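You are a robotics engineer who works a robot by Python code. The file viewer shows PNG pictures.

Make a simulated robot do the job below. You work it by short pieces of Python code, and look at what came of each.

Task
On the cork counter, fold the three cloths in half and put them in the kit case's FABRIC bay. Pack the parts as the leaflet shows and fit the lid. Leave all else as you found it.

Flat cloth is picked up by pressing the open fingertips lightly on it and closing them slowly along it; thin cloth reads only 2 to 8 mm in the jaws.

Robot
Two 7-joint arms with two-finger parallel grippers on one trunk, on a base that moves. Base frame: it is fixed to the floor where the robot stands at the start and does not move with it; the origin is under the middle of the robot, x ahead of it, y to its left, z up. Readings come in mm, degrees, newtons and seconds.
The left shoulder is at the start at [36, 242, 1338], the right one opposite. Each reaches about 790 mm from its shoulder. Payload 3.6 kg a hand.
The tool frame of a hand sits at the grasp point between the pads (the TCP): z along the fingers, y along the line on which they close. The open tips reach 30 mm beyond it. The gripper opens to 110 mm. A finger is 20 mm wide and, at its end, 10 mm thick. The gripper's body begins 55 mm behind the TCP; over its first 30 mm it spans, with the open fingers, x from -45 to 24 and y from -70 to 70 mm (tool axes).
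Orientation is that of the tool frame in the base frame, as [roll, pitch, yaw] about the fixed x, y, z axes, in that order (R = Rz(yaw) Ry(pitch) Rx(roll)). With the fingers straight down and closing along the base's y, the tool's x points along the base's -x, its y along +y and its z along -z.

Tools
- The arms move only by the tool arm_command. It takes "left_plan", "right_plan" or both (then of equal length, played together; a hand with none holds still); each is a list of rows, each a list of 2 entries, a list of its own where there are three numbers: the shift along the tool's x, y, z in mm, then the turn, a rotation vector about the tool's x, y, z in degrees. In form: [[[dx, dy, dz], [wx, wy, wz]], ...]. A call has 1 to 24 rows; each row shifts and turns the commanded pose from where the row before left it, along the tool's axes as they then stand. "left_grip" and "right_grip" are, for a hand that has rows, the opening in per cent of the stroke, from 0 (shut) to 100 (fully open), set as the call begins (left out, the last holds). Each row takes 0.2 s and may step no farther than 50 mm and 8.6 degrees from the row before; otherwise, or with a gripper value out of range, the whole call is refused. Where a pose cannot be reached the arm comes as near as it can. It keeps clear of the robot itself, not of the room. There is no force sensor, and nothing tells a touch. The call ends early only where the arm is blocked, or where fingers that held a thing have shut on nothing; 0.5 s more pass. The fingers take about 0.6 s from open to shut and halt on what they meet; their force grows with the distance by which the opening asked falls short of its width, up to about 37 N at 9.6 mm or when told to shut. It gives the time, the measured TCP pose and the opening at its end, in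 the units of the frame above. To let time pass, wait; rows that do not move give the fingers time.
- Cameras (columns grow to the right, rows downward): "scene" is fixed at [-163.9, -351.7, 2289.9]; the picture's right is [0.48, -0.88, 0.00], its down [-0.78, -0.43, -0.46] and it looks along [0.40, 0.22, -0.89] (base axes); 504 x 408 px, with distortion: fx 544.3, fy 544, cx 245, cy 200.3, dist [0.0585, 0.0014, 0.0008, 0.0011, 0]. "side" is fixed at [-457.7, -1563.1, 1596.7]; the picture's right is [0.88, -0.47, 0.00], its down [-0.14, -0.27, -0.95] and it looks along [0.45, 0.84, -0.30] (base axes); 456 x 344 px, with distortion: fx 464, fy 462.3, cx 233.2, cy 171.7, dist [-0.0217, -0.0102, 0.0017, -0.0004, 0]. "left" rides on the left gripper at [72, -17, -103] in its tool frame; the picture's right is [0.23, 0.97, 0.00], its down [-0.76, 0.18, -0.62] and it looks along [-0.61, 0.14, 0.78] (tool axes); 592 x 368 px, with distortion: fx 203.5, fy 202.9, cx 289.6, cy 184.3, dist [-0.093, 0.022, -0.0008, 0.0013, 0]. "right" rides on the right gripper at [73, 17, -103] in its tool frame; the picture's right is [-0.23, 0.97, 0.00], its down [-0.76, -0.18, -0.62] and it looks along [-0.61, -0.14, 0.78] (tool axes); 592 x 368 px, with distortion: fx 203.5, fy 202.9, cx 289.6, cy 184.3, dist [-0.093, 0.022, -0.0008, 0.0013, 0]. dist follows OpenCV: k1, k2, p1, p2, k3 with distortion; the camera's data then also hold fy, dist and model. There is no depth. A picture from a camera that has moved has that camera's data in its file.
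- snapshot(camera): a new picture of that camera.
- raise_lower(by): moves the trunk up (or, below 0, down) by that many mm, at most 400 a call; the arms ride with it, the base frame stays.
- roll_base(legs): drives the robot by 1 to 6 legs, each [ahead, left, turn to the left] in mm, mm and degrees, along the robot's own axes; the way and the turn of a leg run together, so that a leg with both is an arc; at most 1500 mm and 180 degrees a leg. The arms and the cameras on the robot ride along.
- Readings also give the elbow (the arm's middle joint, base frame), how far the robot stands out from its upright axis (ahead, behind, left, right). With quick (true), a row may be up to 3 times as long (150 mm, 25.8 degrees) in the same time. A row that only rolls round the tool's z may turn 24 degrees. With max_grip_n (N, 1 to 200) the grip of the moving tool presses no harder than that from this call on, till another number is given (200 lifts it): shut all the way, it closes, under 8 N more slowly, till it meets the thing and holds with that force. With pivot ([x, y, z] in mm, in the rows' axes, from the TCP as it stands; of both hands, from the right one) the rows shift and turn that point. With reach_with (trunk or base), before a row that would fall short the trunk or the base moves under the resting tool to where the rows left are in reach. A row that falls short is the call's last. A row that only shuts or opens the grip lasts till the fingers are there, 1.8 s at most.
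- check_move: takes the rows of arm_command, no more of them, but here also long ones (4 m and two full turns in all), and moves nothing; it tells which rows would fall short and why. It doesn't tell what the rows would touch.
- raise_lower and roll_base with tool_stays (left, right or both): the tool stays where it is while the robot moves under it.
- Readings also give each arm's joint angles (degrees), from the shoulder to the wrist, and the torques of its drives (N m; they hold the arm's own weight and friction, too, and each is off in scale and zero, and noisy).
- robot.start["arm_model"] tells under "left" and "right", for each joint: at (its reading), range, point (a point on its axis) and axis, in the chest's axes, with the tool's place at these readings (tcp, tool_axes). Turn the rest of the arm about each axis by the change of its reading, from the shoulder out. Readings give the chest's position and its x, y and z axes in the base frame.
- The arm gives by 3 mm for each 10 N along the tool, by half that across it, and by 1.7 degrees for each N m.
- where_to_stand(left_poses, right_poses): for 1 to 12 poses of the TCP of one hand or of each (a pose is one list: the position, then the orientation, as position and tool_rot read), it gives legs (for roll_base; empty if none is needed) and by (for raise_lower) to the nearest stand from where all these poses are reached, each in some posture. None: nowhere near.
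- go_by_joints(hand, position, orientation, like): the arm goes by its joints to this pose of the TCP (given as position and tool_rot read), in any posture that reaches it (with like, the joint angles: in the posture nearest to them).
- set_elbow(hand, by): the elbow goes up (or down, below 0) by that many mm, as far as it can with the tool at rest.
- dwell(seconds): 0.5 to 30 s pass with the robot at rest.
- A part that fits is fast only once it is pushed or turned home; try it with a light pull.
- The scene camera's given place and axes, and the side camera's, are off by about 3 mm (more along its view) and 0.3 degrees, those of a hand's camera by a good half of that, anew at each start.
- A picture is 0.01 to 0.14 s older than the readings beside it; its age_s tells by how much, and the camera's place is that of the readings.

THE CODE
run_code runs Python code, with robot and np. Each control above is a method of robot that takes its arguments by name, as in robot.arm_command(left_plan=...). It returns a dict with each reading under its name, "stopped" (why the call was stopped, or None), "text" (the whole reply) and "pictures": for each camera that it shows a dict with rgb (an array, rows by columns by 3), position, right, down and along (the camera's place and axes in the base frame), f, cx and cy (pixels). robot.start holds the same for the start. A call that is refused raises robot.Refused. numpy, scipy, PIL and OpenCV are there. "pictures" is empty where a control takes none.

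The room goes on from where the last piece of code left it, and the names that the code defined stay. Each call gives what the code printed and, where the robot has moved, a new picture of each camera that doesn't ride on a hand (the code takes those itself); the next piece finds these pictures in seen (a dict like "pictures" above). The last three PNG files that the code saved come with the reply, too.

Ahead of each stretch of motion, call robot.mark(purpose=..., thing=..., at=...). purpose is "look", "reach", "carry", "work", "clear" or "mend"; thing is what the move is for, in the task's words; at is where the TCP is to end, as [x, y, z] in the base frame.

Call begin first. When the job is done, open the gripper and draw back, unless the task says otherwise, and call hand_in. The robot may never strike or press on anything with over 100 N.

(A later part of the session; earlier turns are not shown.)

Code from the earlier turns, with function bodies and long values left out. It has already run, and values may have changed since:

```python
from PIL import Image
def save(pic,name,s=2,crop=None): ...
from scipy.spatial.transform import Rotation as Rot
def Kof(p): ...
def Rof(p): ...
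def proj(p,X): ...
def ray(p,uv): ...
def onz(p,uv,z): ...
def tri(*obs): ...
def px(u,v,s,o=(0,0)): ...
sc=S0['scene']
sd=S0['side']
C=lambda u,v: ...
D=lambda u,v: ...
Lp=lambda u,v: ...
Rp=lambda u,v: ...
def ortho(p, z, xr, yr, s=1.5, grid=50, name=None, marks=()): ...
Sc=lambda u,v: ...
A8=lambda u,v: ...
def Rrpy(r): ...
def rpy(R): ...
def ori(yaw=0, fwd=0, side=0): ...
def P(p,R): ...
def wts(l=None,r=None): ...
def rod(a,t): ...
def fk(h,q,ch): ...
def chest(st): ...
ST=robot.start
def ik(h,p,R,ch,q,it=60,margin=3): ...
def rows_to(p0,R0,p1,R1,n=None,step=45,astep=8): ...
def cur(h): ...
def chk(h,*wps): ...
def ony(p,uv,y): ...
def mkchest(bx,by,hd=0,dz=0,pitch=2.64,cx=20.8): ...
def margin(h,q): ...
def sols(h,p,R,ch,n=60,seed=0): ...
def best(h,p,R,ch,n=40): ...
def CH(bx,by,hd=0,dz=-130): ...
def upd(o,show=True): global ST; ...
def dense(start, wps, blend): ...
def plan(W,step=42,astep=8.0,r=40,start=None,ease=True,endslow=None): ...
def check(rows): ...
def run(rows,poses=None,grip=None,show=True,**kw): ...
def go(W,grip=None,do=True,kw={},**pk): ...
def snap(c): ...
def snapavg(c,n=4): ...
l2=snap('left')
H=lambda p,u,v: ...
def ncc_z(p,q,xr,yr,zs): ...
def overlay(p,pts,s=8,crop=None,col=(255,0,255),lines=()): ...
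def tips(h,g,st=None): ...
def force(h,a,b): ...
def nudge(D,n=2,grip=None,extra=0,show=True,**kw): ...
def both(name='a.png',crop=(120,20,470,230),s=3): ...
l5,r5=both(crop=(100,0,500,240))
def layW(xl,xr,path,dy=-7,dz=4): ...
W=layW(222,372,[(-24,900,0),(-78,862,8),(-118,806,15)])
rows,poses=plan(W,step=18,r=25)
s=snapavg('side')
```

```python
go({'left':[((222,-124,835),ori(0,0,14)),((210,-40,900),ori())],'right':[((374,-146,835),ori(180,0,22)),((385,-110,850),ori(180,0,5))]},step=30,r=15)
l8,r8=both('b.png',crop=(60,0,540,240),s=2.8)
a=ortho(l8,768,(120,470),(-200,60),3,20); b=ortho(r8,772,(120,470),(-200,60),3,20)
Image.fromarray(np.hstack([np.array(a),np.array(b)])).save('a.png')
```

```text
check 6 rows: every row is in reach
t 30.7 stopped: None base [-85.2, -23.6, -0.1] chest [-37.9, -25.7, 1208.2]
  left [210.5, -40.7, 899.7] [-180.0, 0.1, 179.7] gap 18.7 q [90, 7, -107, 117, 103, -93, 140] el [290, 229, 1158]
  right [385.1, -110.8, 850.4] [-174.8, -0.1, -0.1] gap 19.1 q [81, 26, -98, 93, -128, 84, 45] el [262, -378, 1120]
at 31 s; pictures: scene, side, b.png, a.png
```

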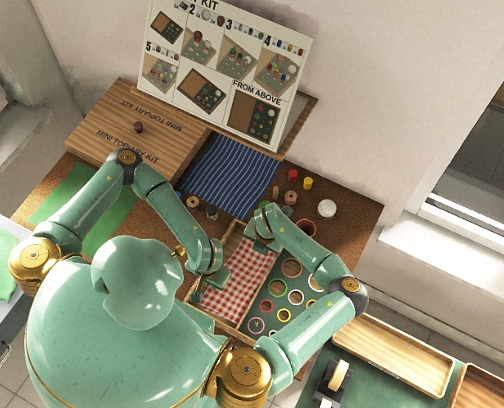

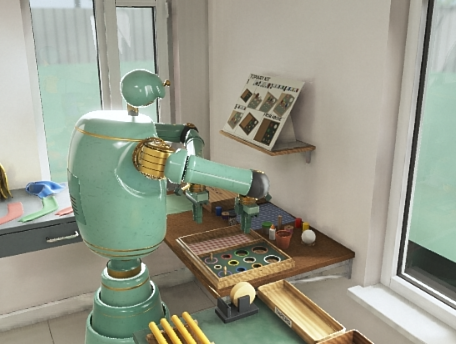

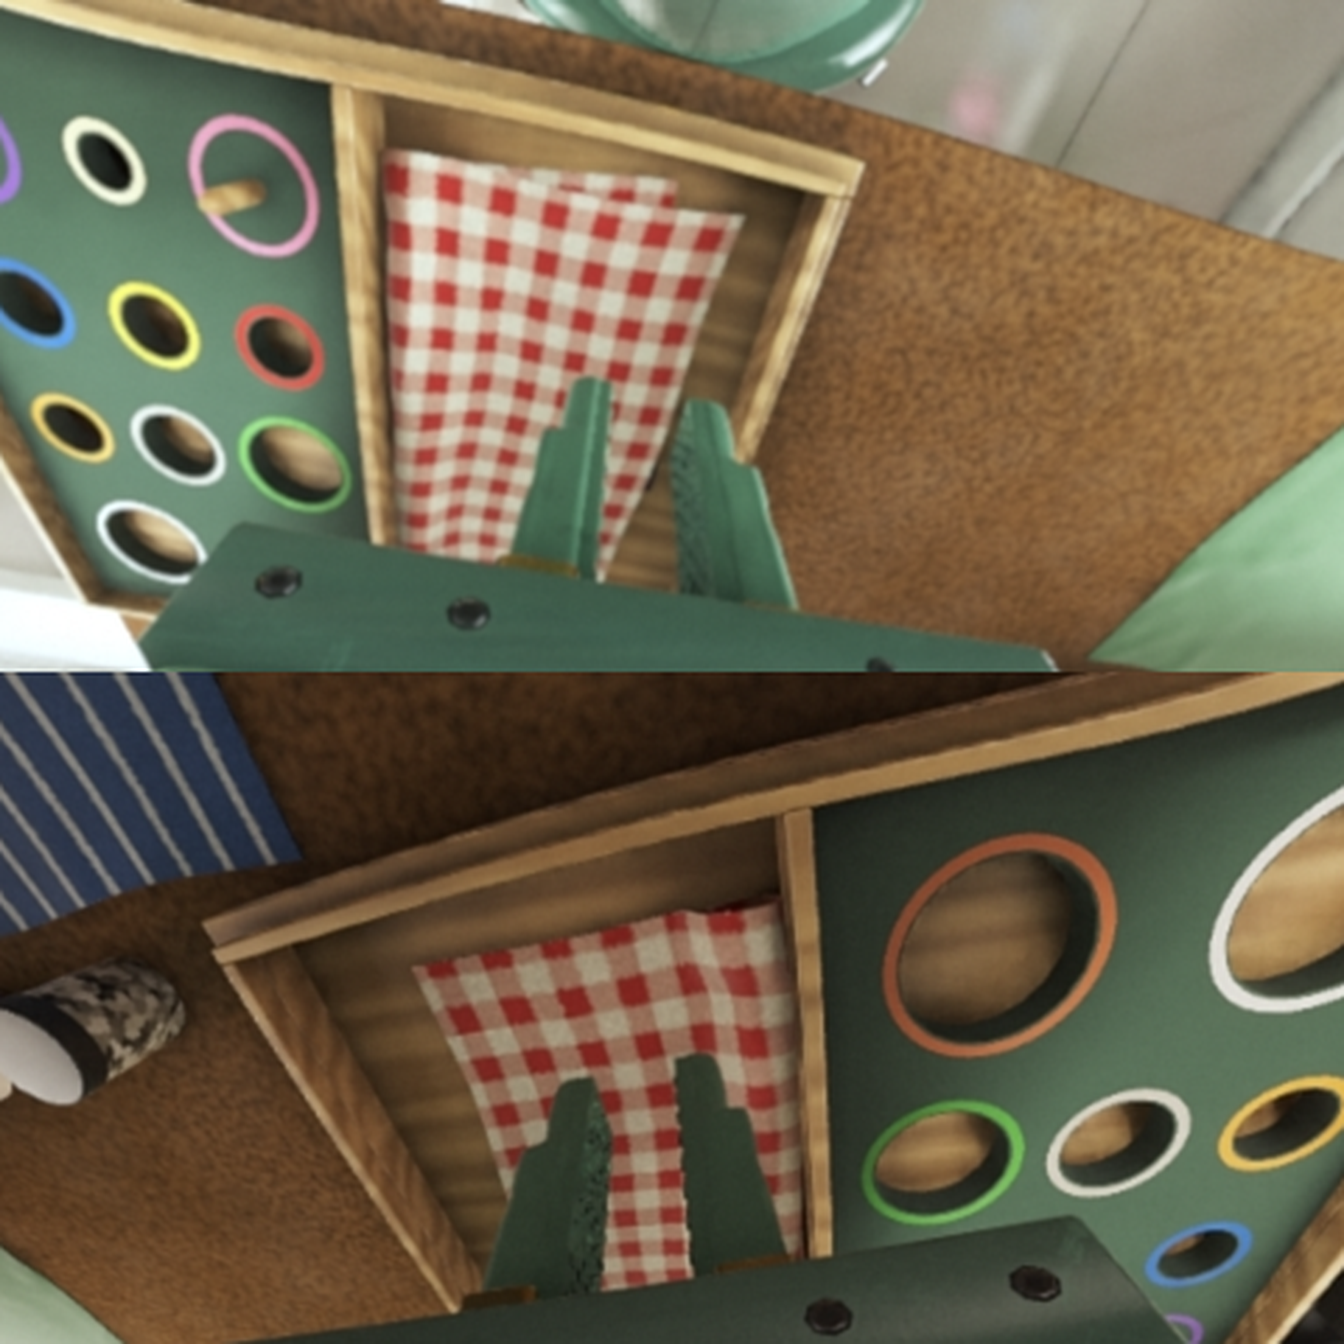

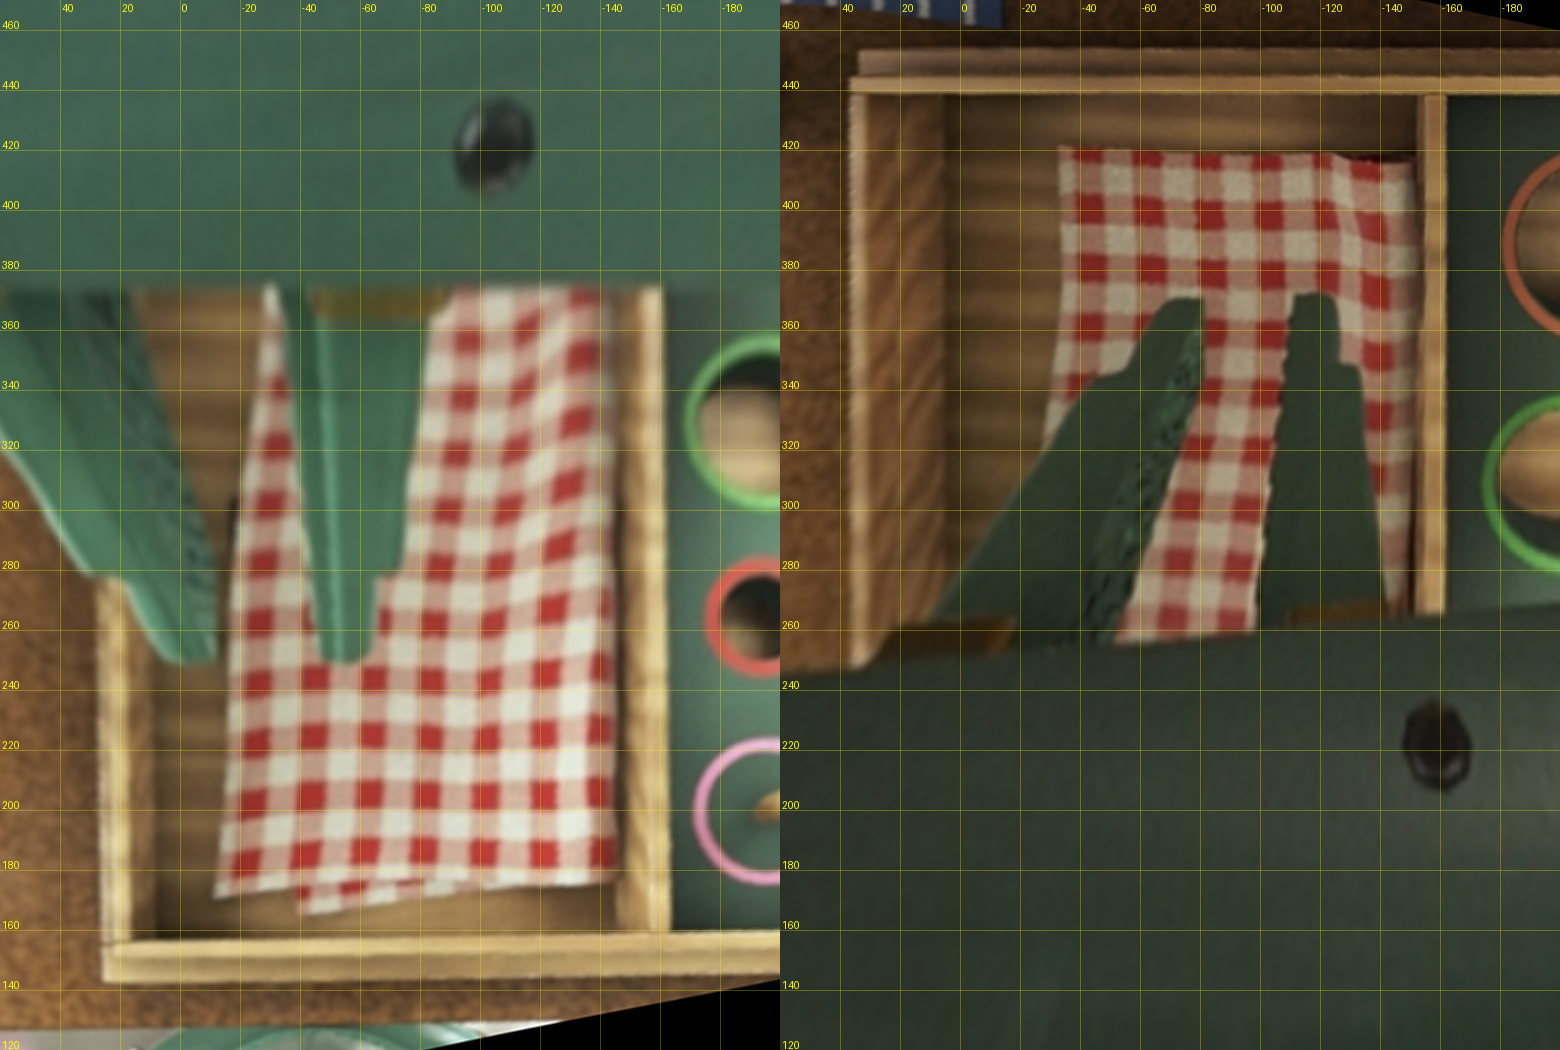

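```python
def onx(p,uv,x):
    d=ray(p,uv)[0]; return (p['position']+d*(x-p['position'][0])/d[0]).round(0)
print('room corner',onx(sd,px(690,200,3.3),728))
print('desk',onz(sd,px(455,675,3.3),750),onz(sd,px(0,775,3.3),750),onz(sd,px(0,630,3.3),750), onz(sc,px(22,905,3),750))
print('desk leg', tri(H(l2,1348,246),(l8,px(1290,610,2.8,(60,0)))))
print('base front',onz(l2,px(760,85,2.5),300),onz(l2,px(578,0,2.5),300),onz(l2,px(935,0,2.5),300))
a=ortho(l5,756,(120,420),(300,640),2.5,20); b=ortho(r5,763,(120,420),(300,640),2.5,20)
Image.fromarray(np.hstack([np.array(a),np.array(b)])).save('a.png')
save(snapavg('scene'),'b.png',3)
```

```text
room corner [ 728.  936. 1405.]
desk [141.04887959 546.0507688  750.        ] [-482.59447758  483.77365408  750.        ] [-455.08485757 1094.7720748   750.        ] [-80.40085476 473.29147205 750.        ]
desk leg (array([ 1066768.8,  7041593.5, -4453136.6]), array([ -9.5,  60.1,   9.3, -60.1]))
base front [122.30392556 194.31141156 300.        ] [ 89.36060425 -10.6739168  300.        ] [  4.60363448 351.40686832 300.        ]
at 31 s; pictures: a.png, b.png
```

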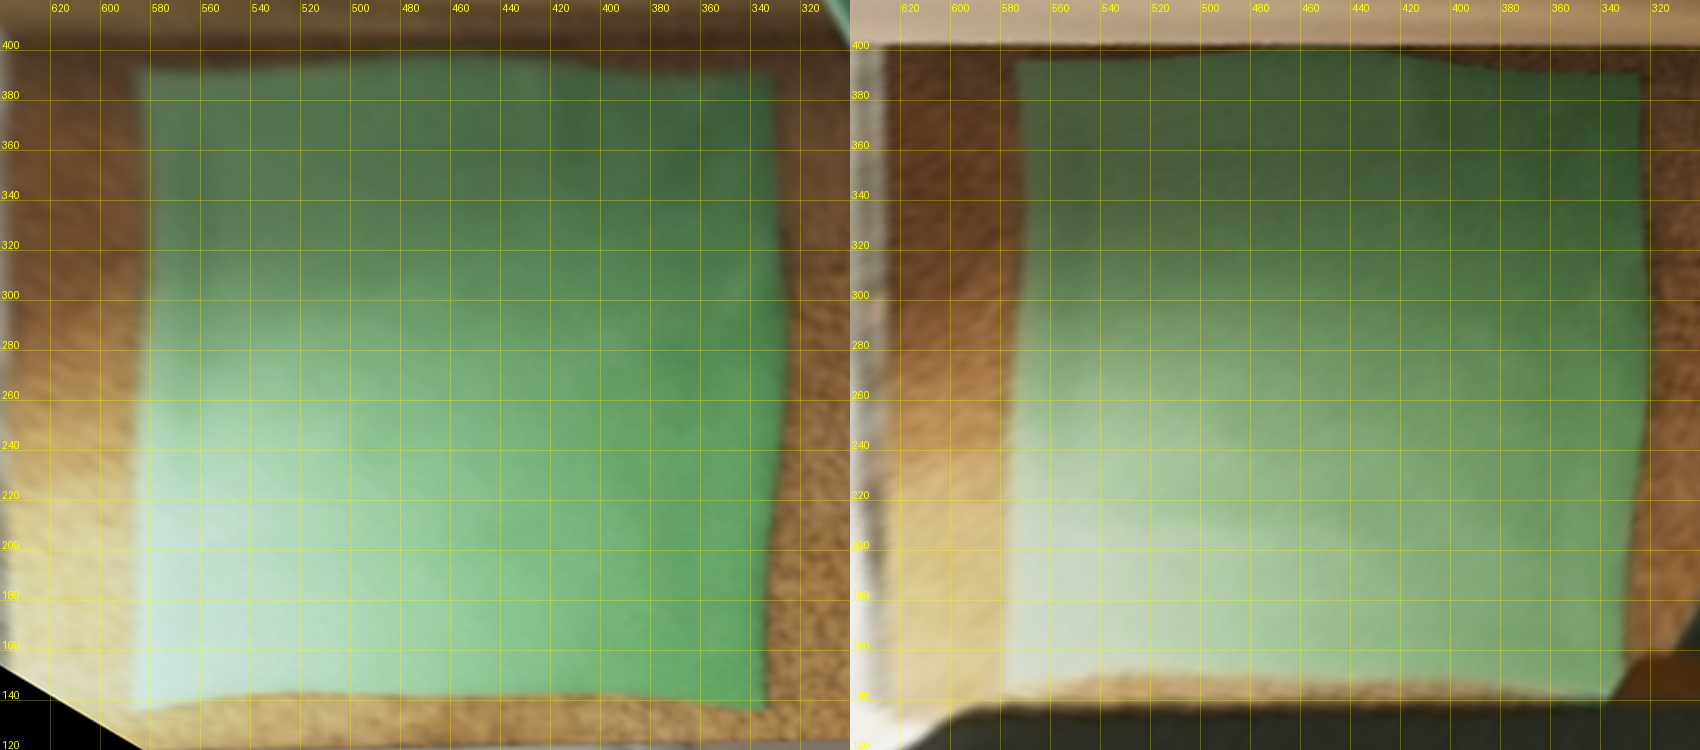

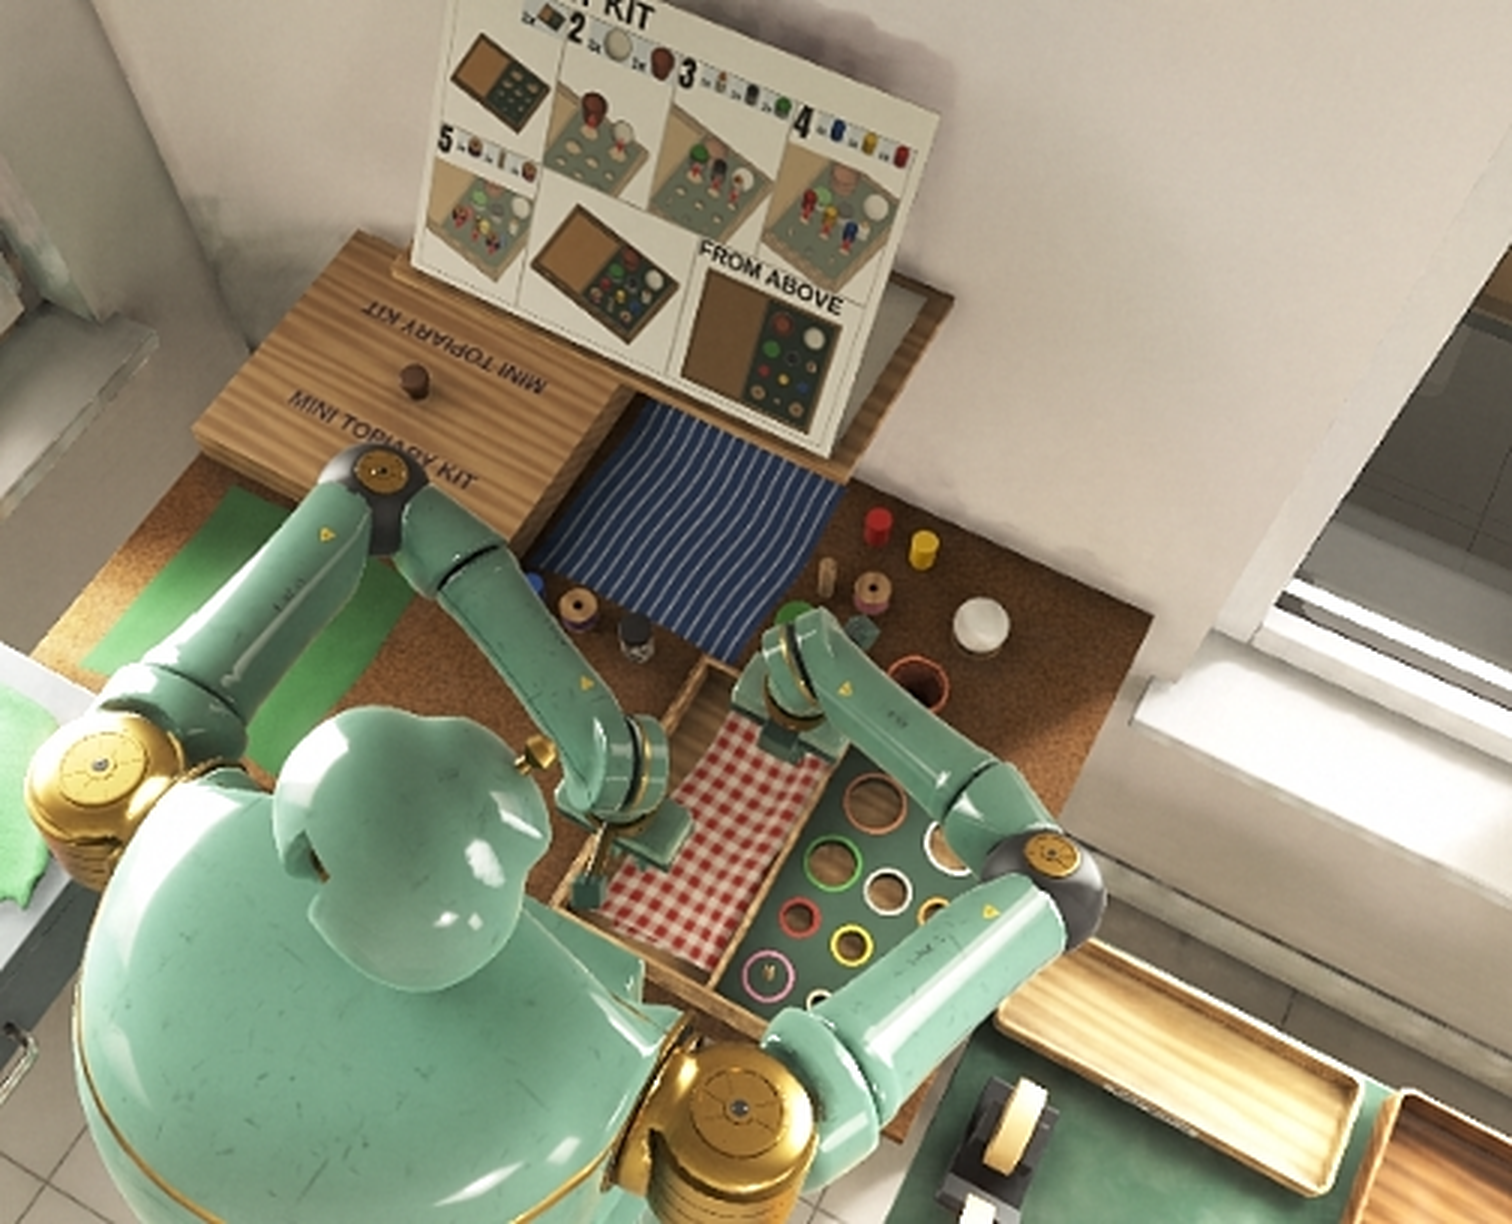

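```python
sd2=snapavg('side'); sc2=snapavg('scene')
for z in (700,750,800,850):
    print(z,[onz(sd,px(u,v,3.3),z).round(0)[:2].tolist() for u,v in ((0,775),(150,741),(290,709))],[onz(sc,px(u,v,3),z).round(0)[:2].tolist() for u,v in ((0,975),(72,880),(0,640),(95,695))])
save(sd2,'a.png',7,(0,160,200,344)); save(r5,'b.png',2.5); save(l5,'c.png',2.5)
```

```text
700 [[-484.0, 605.0], [-287.0, 628.0], [-85.0, 653.0]] [[-142.0, 473.0], [-35.0, 474.0], [139.0, 712.0], [135.0, 583.0]]
750 [[-483.0, 484.0], [-296.0, 506.0], [-105.0, 530.0]] [[-142.0, 447.0], [-39.0, 448.0], [129.0, 679.0], [126.0, 554.0]]
800 [[-481.0, 363.0], [-306.0, 384.0], [-126.0, 406.0]] [[-143.0, 421.0], [-43.0, 422.0], [120.0, 645.0], [117.0, 524.0]]
850 [[-480.0, 242.0], [-315.0, 262.0], [-147.0, 282.0]] [[-144.0, 395.0], [-47.0, 396.0], [110.0, 612.0], [107.0, 495.0]]
at 31 s; pictures: a.png, b.png, c.png
```

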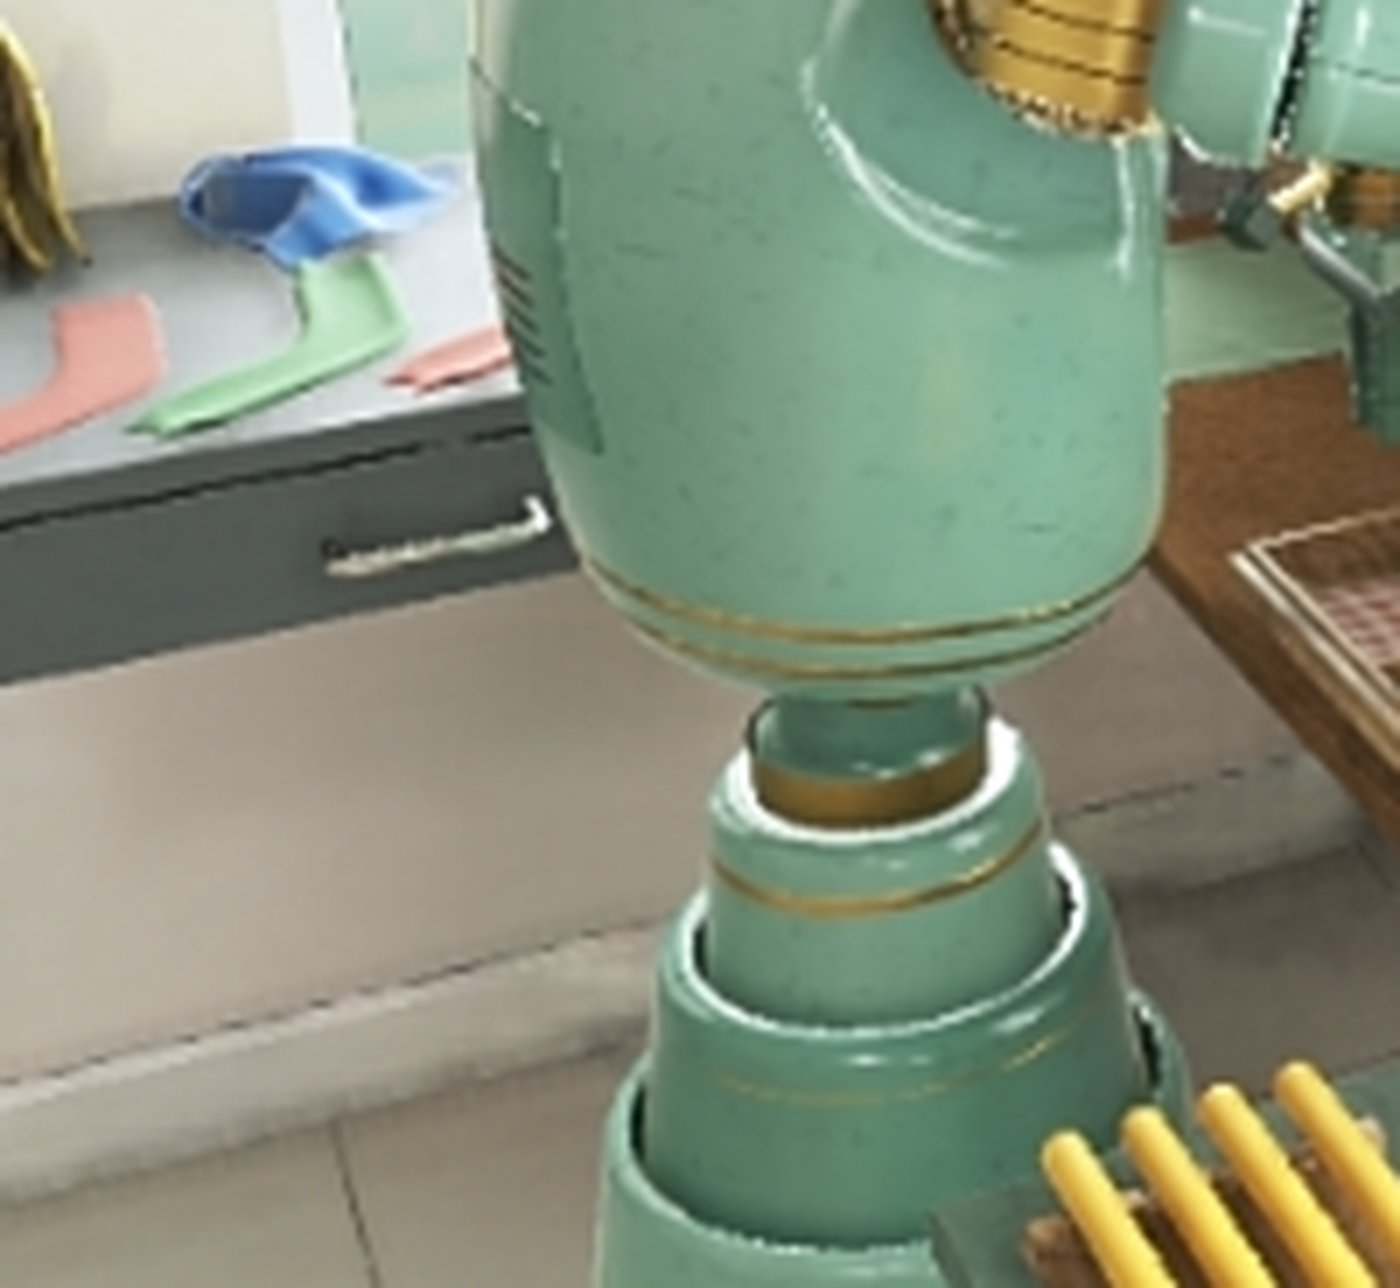

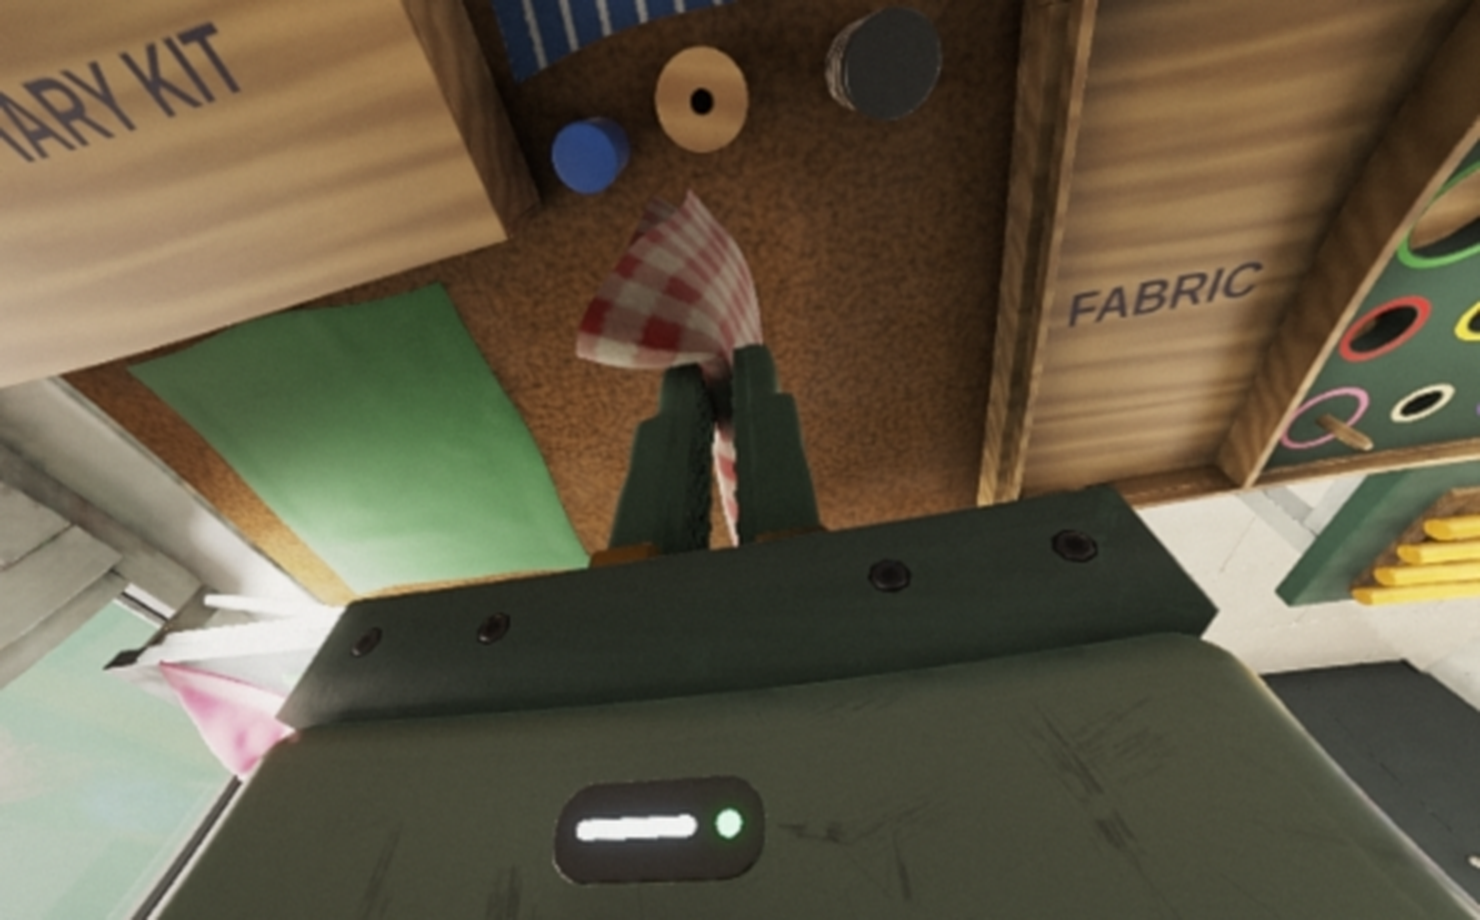

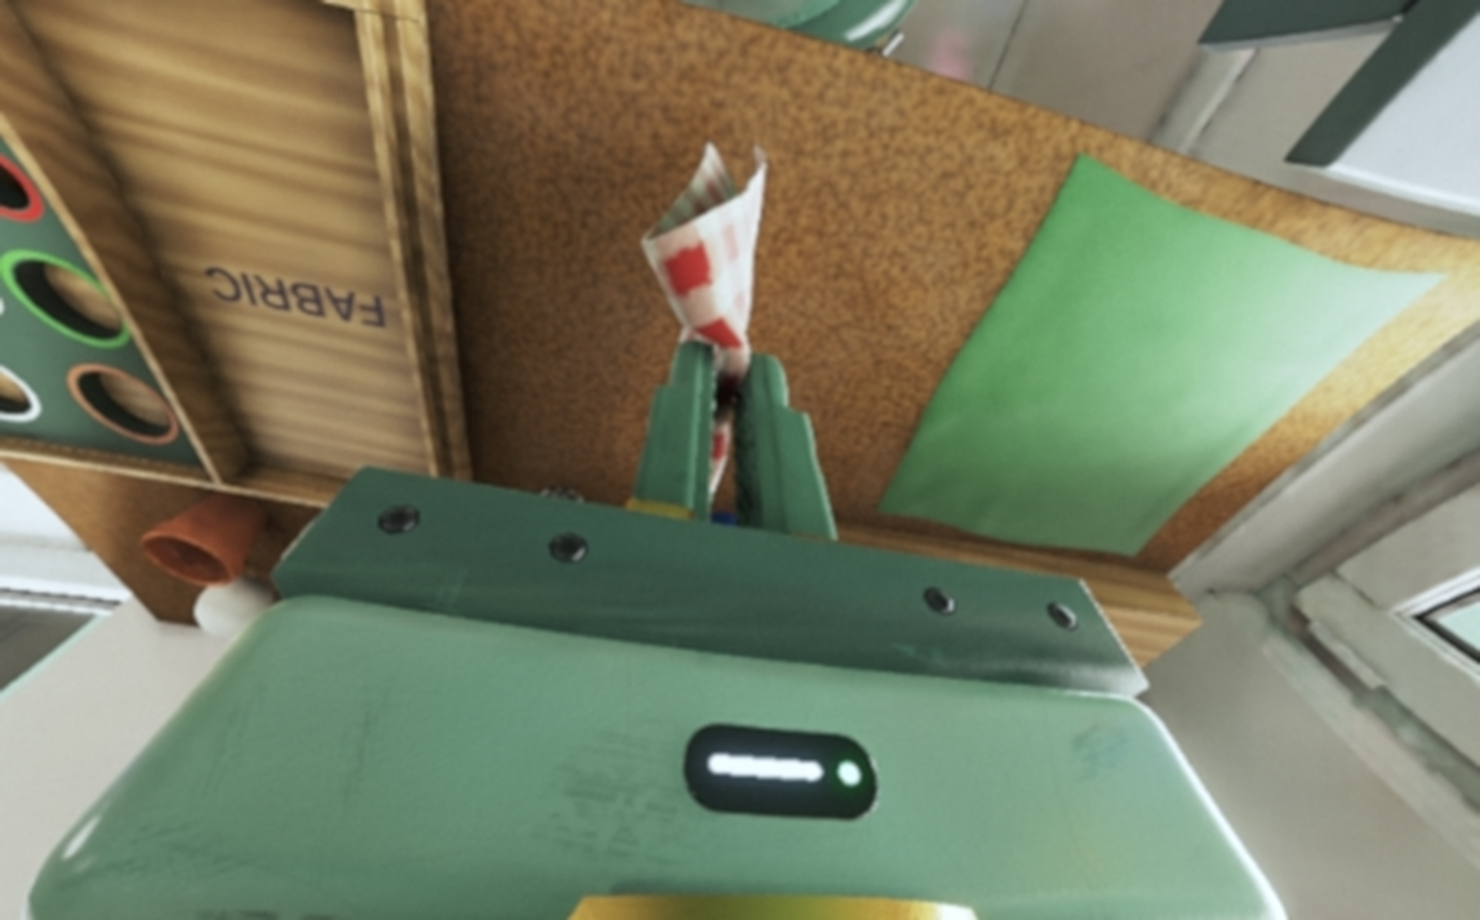

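```python
print('desk top corner',tri(H(l5,1330,166),H(l2,1404,259)), 'bottom',tri(H(l5,1286,160),H(l2,1348,246)))
for z in (770,780,790,800): print(z,onz(l5,px(1330,166,2.5),z).round(0),onz(l5,px(1480,5,2.5),z).round(0),onz(sc,px(72,880,3),z).round(0),onz(sd,px(517,392,7,(0,160)),z).round(0),onz(sd,px(0,487,7,(0,160)),z).round(0))
# torso outline on the plane through the robot's axis that faces the side camera
ax=np.array([-85.,-24]); n=ax-sd['position'][:2]; n/=np.linalg.norm(n); t=np.array([n[1],-n[0]])
def onface(u,v):
    d=ray(sd,px(u,v,7,(0,160)))[0]; s=((ax-sd['position'][:2])@n)/(d[:2]@n); X=sd['position']+s*d; return round((X[:2]-ax)@t),round(X[2])
print([onface(*p) for p in [(1165,200),(1168,400),(1160,530),(1140,580),(1100,630),(1040,675),(985,720),(1040,780),(1055,860),(1110,900),(1135,1000),(1185,1060),(750,730),(710,800),(665,930),(610,1120),(580,560),(500,330)]])
```

```text
desk top corner (array([113.1, 425.4, 792.7]), array([-0.3,  0.2,  0.2, -0.2])) bottom (array([113.4, 421.4, 775.5]), array([-0.1,  0.1,  0.1, -0.1]))
770 [109. 450. 770.] [ 58. 448. 770.] [-40. 437. 770.] [-173.  498.  770.] [-480.  494.  770.]
780 [111. 439. 780.] [ 61. 437. 780.] [-41. 432. 780.] [-177.  473.  780.] [-479.  470.  780.]
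790 [112. 428. 790.] [ 64. 426. 790.] [-42. 427. 790.] [-180.  448.  790.] [-479.  445.  790.]
800 [114. 417. 800.] [ 68. 415. 800.] [-43. 422. 800.] [-183.  423.  800.] [-479.  420.  800.]
[(166, 1036), (163, 925), (155, 851), (143, 823), (121, 796), (88, 774), (58, 751), (84, 711), (90, 661), (118, 632), (129, 567), (154, 523), (-63, 762), (-87, 724), (-116, 650), (-155, 539), (-138, 869), (-164, 998)]
at 31 s; pictures: none, as the robot has not moved
```

```python
def base(): return np.array(ST['robot x, y, heading'],float)
def Rz(a): return Rot.from_euler('z',a,degrees=True).as_matrix()
def leg_to(x,y,hd):
    b=base(); d=(Rz(-b[2])@np.array([x-b[0],y-b[1],0]))[:2]; th=np.radians(hd-b[2])
    V=np.eye(2) if abs(th)<1e-4 else np.array([[np.sin(th),-(1-np.cos(th))],[1-np.cos(th),np.sin(th)]])/th
    a=np.linalg.solve(V,d); return [float(a[0]),float(a[1]),float(hd-b[2])]
def pre(p,R,tb):
    # pose now such that after the base moves to tb the hand is at p,R
    b=base(); M=Rz(b[2]-tb[2]); return M@(np.array(p,float)-[tb[0],tb[1],0])+[b[0],b[1],0], M@R
tb=(-62,235,25)
robot.mark(purpose='reach',thing='green cloth',at=[174,464,790])
W={'left':[pre((174,462,880),ori(),tb)],'right':[pre((364,452,884),ori(180),tb)]}
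print(W['left'][0][0],W['right'][0][0],leg_to(*tb))
go(W,grip={'left':50,'right':50})
o=upd(robot.roll_base(legs=[leg_to(*tb)]))
l9=snap('left');r9=snap('right')
a=ortho(l9,757,(100,430),(300,640),2.4,20); b=ortho(r9,763,(100,430),(300,640),2.4,20)
Image.fromarray(np.hstack([np.array(a),np.array(b)])).save('a.png')
```

```text
[224.80750553  81.85305361 880.        ] [392.62358311  -7.8005247  884.        ] [79.03586467040391, 249.50762993930627, 25.1]
check 5 rows: every row is in reach
t 32.1 stopped: None base [-85.2, -23.6, -0.1] chest [-38.1, -25.2, 1208.7]
  left [223.8, 82.9, 879.7] [-179.9, 0.1, 155.0] gap 49.8 q [86, 32, -109, 130, 94, -92, 104] el [251, 362, 1144]
  right [392.6, -7.1, 883.9] [179.7, 0.2, -24.9] gap 50.2 q [84, 6, -96, 78, -131, 96, 69] el [286, -269, 1130]
t 34.3 stopped: None base [-63.1, 240.5, 25.2] chest [-22.9, 261.6, 1208.6]
  left [168.8, 470.1, 880.1] [180.0, 0.0, -179.8] gap 49.8 q [87, 32, -109, 130, 94, -92, 104] el [76, 733, 1145]
  right [359.5, 460.8, 883.8] [179.7, 0.2, 0.4] gap 50.2 q [84, 6, -96, 78, -131, 96, 69] el [374, 177, 1130]
at 34 s; pictures: scene, side, a.png
```

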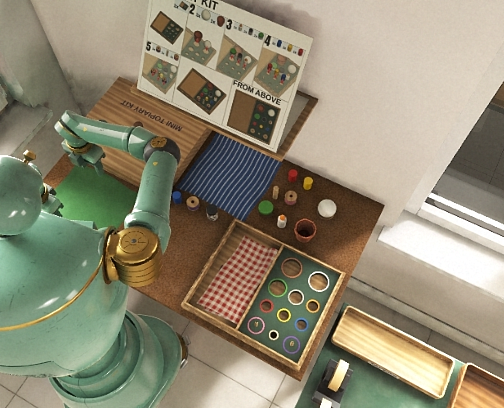

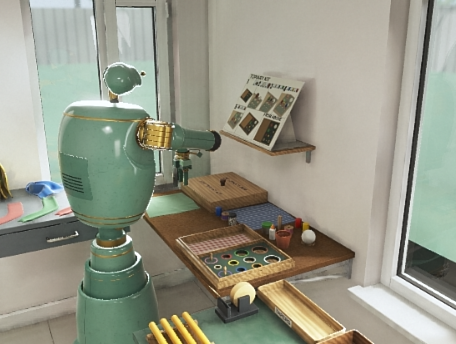

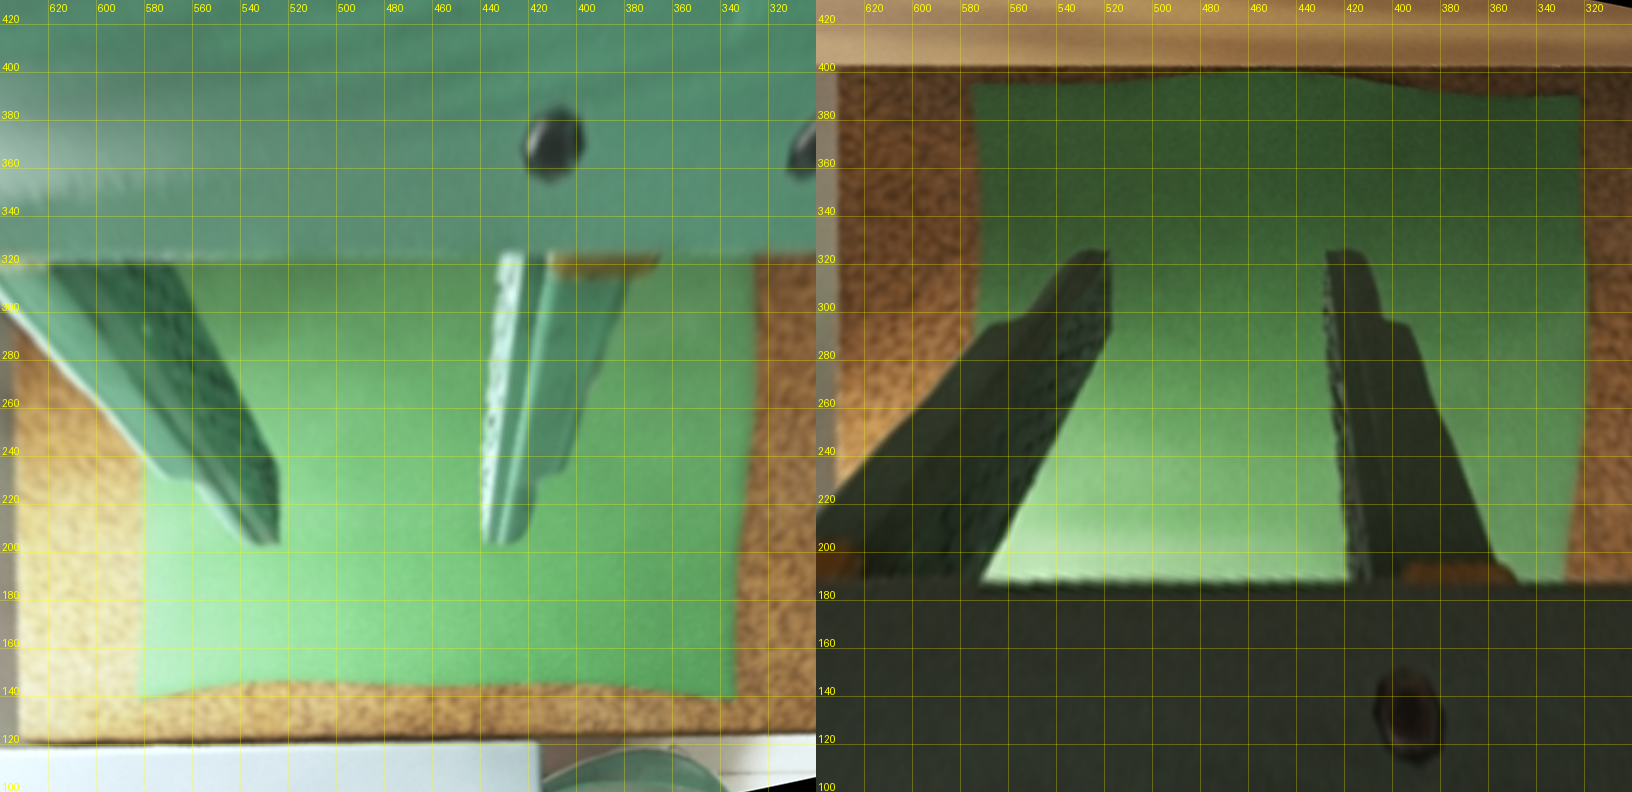

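```python
A0=ST
go({'left':[((174,462,787.5),ori())],'right':[((369,450.5,791.5),ori(180))]},step=32,endslow=[.5,.2,.12])
print(force('left',A0,ST),force('right',A0,ST))
l,r=both()
```

```text
check 6 rows: every row is in reach
t 35.7 stopped: None base [-63.1, 240.0, 25.1] chest [-23.8, 260.1, 1209.0]
  left [174.0, 460.7, 790.4] [179.7, 0.1, -180.0] gap 49.8 q [74, 28, -112, 117, 80, -86, 98] el [74, 711, 1084]
  right [368.5, 449.6, 794.7] [-180.0, -0.1, -0.1] gap 50.2 q [74, 4, -98, 68, -134, 86, 68] el [355, 177, 1080]
[0.6 3.7 4. ] [ 0.1 -1.3  9.4]
at 36 s; pictures: scene, side, a.png
```

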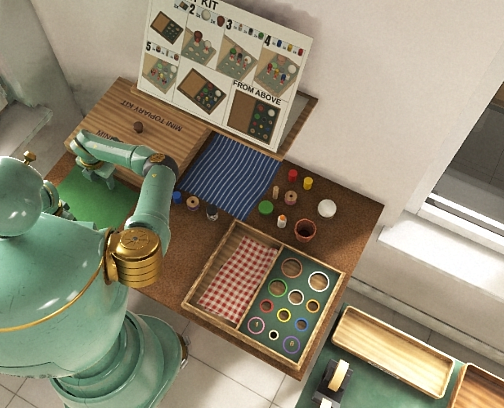

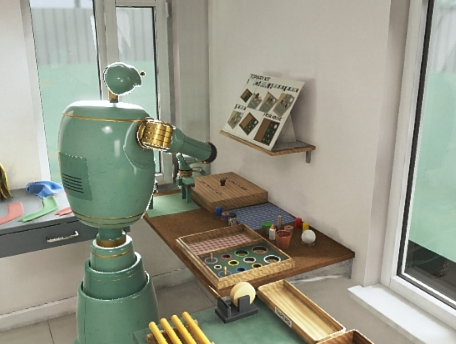

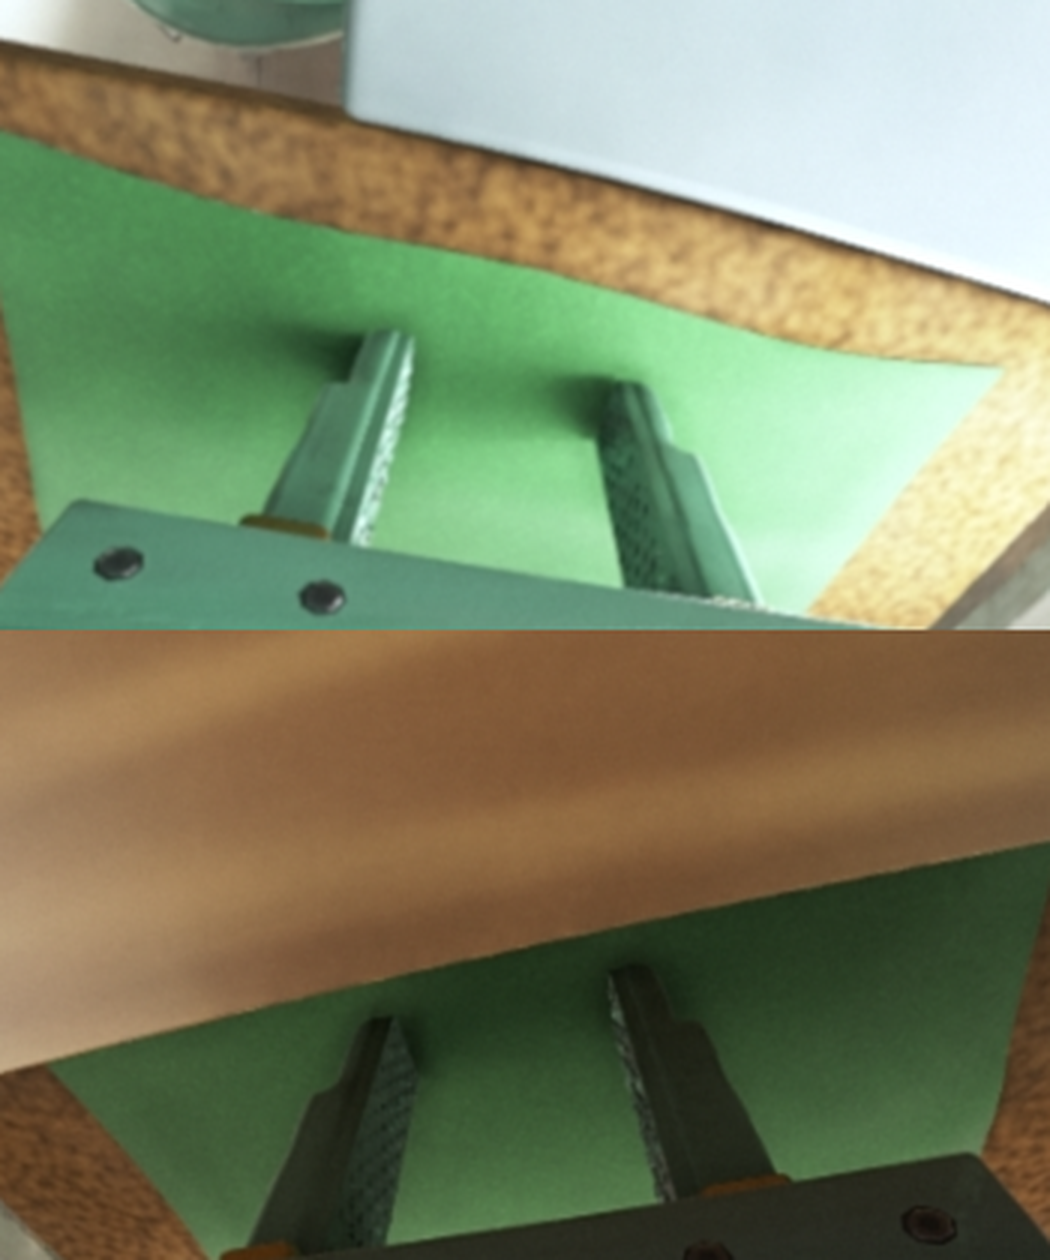

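```python
robot.mark(purpose='work',thing='green cloth',at=[174,461,790])
o=nudge({'left':(0,0,0),'right':(0,0,0)},n=1,grip={'left':28,'right':28},max_grip_n=30)
o=nudge({'left':(0,0,0),'right':(0,0,0)},n=1,grip={'left':0,'right':0},max_grip_n=30)
l,r=both()
```

```text
time: 37.4
left_position: [174.5, 461.0, 790.6]
left_tool_rot: [179.8, 0.0, 179.9]
left_finger_gap: 27.9
left_joint angles: [74.3, 28.5, -112.0, 117.3, 80.3, -86.3, 98.3]
left_joint torques: [10.3, 0.37, 4.45, 2.02, -0.06, 0.23, -0.01]
left_elbow: [74.0, 711.0, 1083.9]
right_position: [369.0, 451.0, 795.1]
right_tool_rot: [-179.9, -0.3, 0.1]
right_finger_gap: 29.2
right_joint angles: [74.4, 4.4, -98.4, 67.8, -133.7, 86.1, 68.2]
right_joint torques: [14.04, -2.19, 5.45, 0.63, -0.14, -0.17, -0.03]
right_elbow: [355.1, 177.1, 1080.1]
left joints allow a turn about the tool's z of: [280.0, -70.0]
right joints allow a turn about the tool's z of: [120.0, -250.0]
trunk travel left (down, up): [-322.0, 441.0]
robot x, y, heading: [-63.0, 240.0, 25.1]
stands out: [560.0, 300.0, 430.0, 300.0]
chest position: [-22.7, 260.5, 1208.4]
chest axes: [[0.897, 0.4229, -0.1288], [-0.4264, 0.9045, -0.0002], [0.1164, 0.0551, 0.9917]]
stopped in row 1 (right hand): the held thing left the tool; the commanded pose is now the measured one
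left moved [0.5 0.3 0.2] at [174.5, 461.0, 790.6] [179.8, 0.0, 179.9] gap 27.9 dF [ 1.7 -3.3 -4.9]
right moved [0.5 1.4 0.4] at [369.0, 451.0, 795.1] [-179.9, -0.3, 0.1] gap 29.2 dF [ 0.4 -0.9 -5.9]
left moved [-0.1  0.3  0.1] at [174.4, 461.3, 790.7] [179.8, -0.1, -180.0] gap 8.8 dF [0.9 1.2 0.1]
right moved [ 0.5  0.  -0.1] at [369.5, 451.0, 795.0] [-180.0, -0.1, 0.2] gap 9.2 dF [-0.8  0.2 -1.3]
at 39 s; pictures: scene, side, a.png
```

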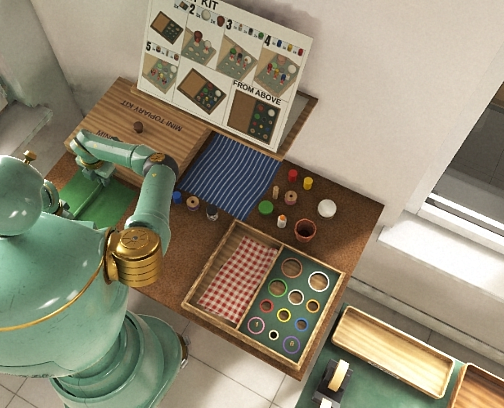

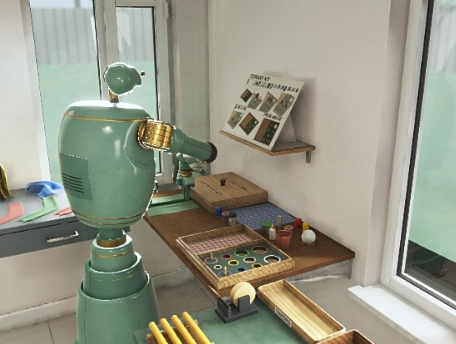

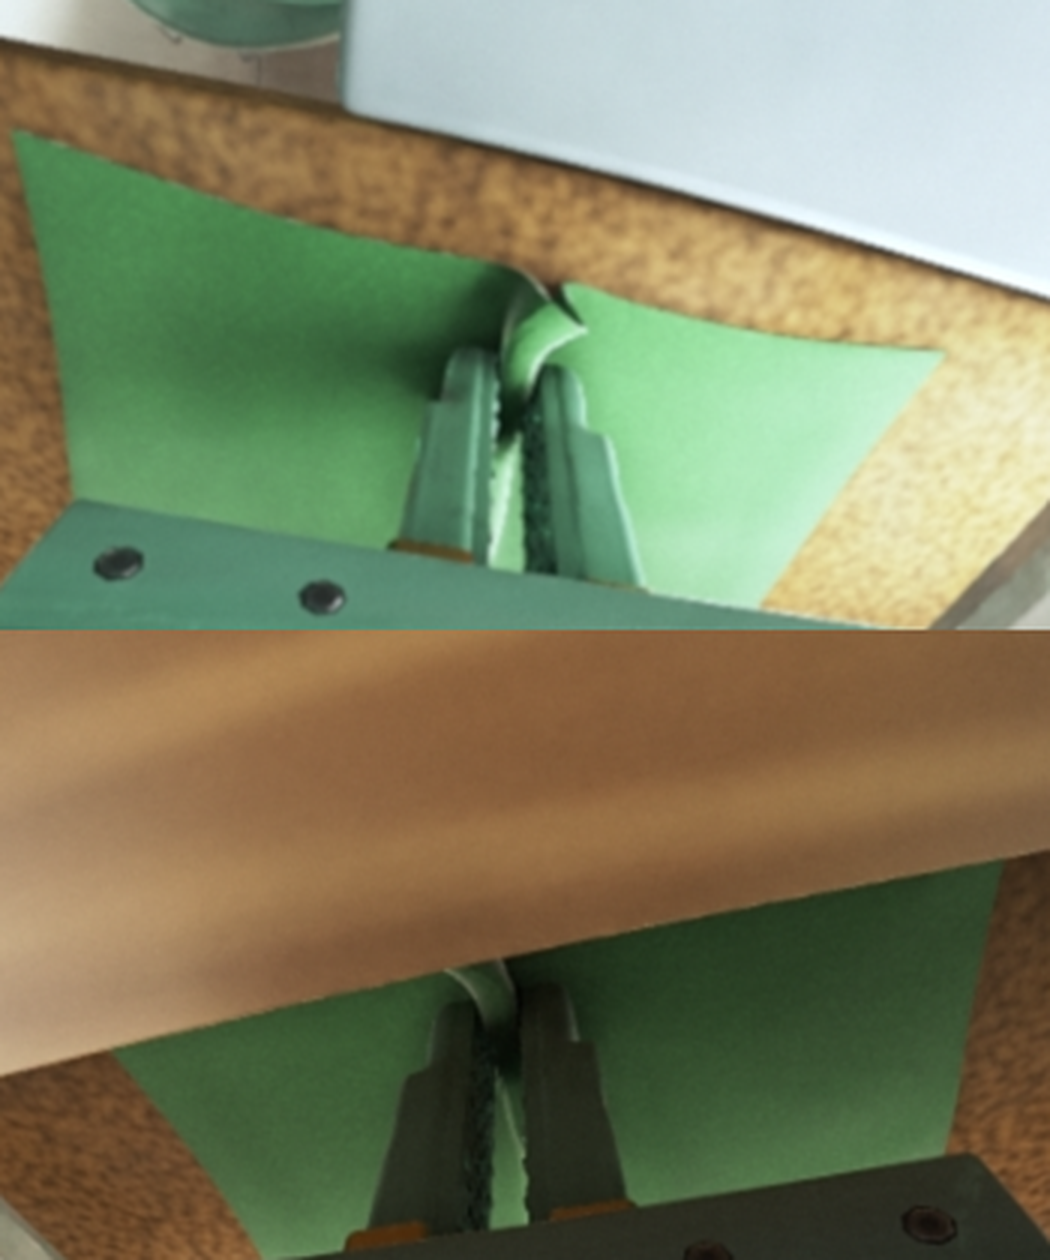

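```python
tb=(-100,-35,0)
pl=pre((201,-6,965),ori(),tb); pr=pre((396,-15,969),ori(180),tb); print(pl[0],pr[0])
go({'left':[((174.4,461.3,905),ori()),pl],'right':[((369.4,451,909),ori(180)),pr]},step=28,astep=6)
l,r=both(crop=(100,0,500,240),s=2.5)
```

```text
[197.27442524 393.94552142 965.        ] [377.67813585 468.51428966 969.        ]
check 9 rows: every row is in reach
t 42.2 stopped: None base [-63.1, 240.0, 25.1] chest [-22.4, 260.6, 1208.9]
  left [198.0, 394.2, 964.1] [-179.9, 0.1, -155.1] gap 8.0 q [87, 18, -92, 126, 116, -112, 145] el [135, 677, 1152]
  right [377.0, 467.7, 968.0] [-179.9, -0.2, 25.0] gap 9.0 q [96, 6, -96, 78, -121, 100, 42] el [383, 179, 1193]
at 42 s; pictures: scene, side, a.png
```

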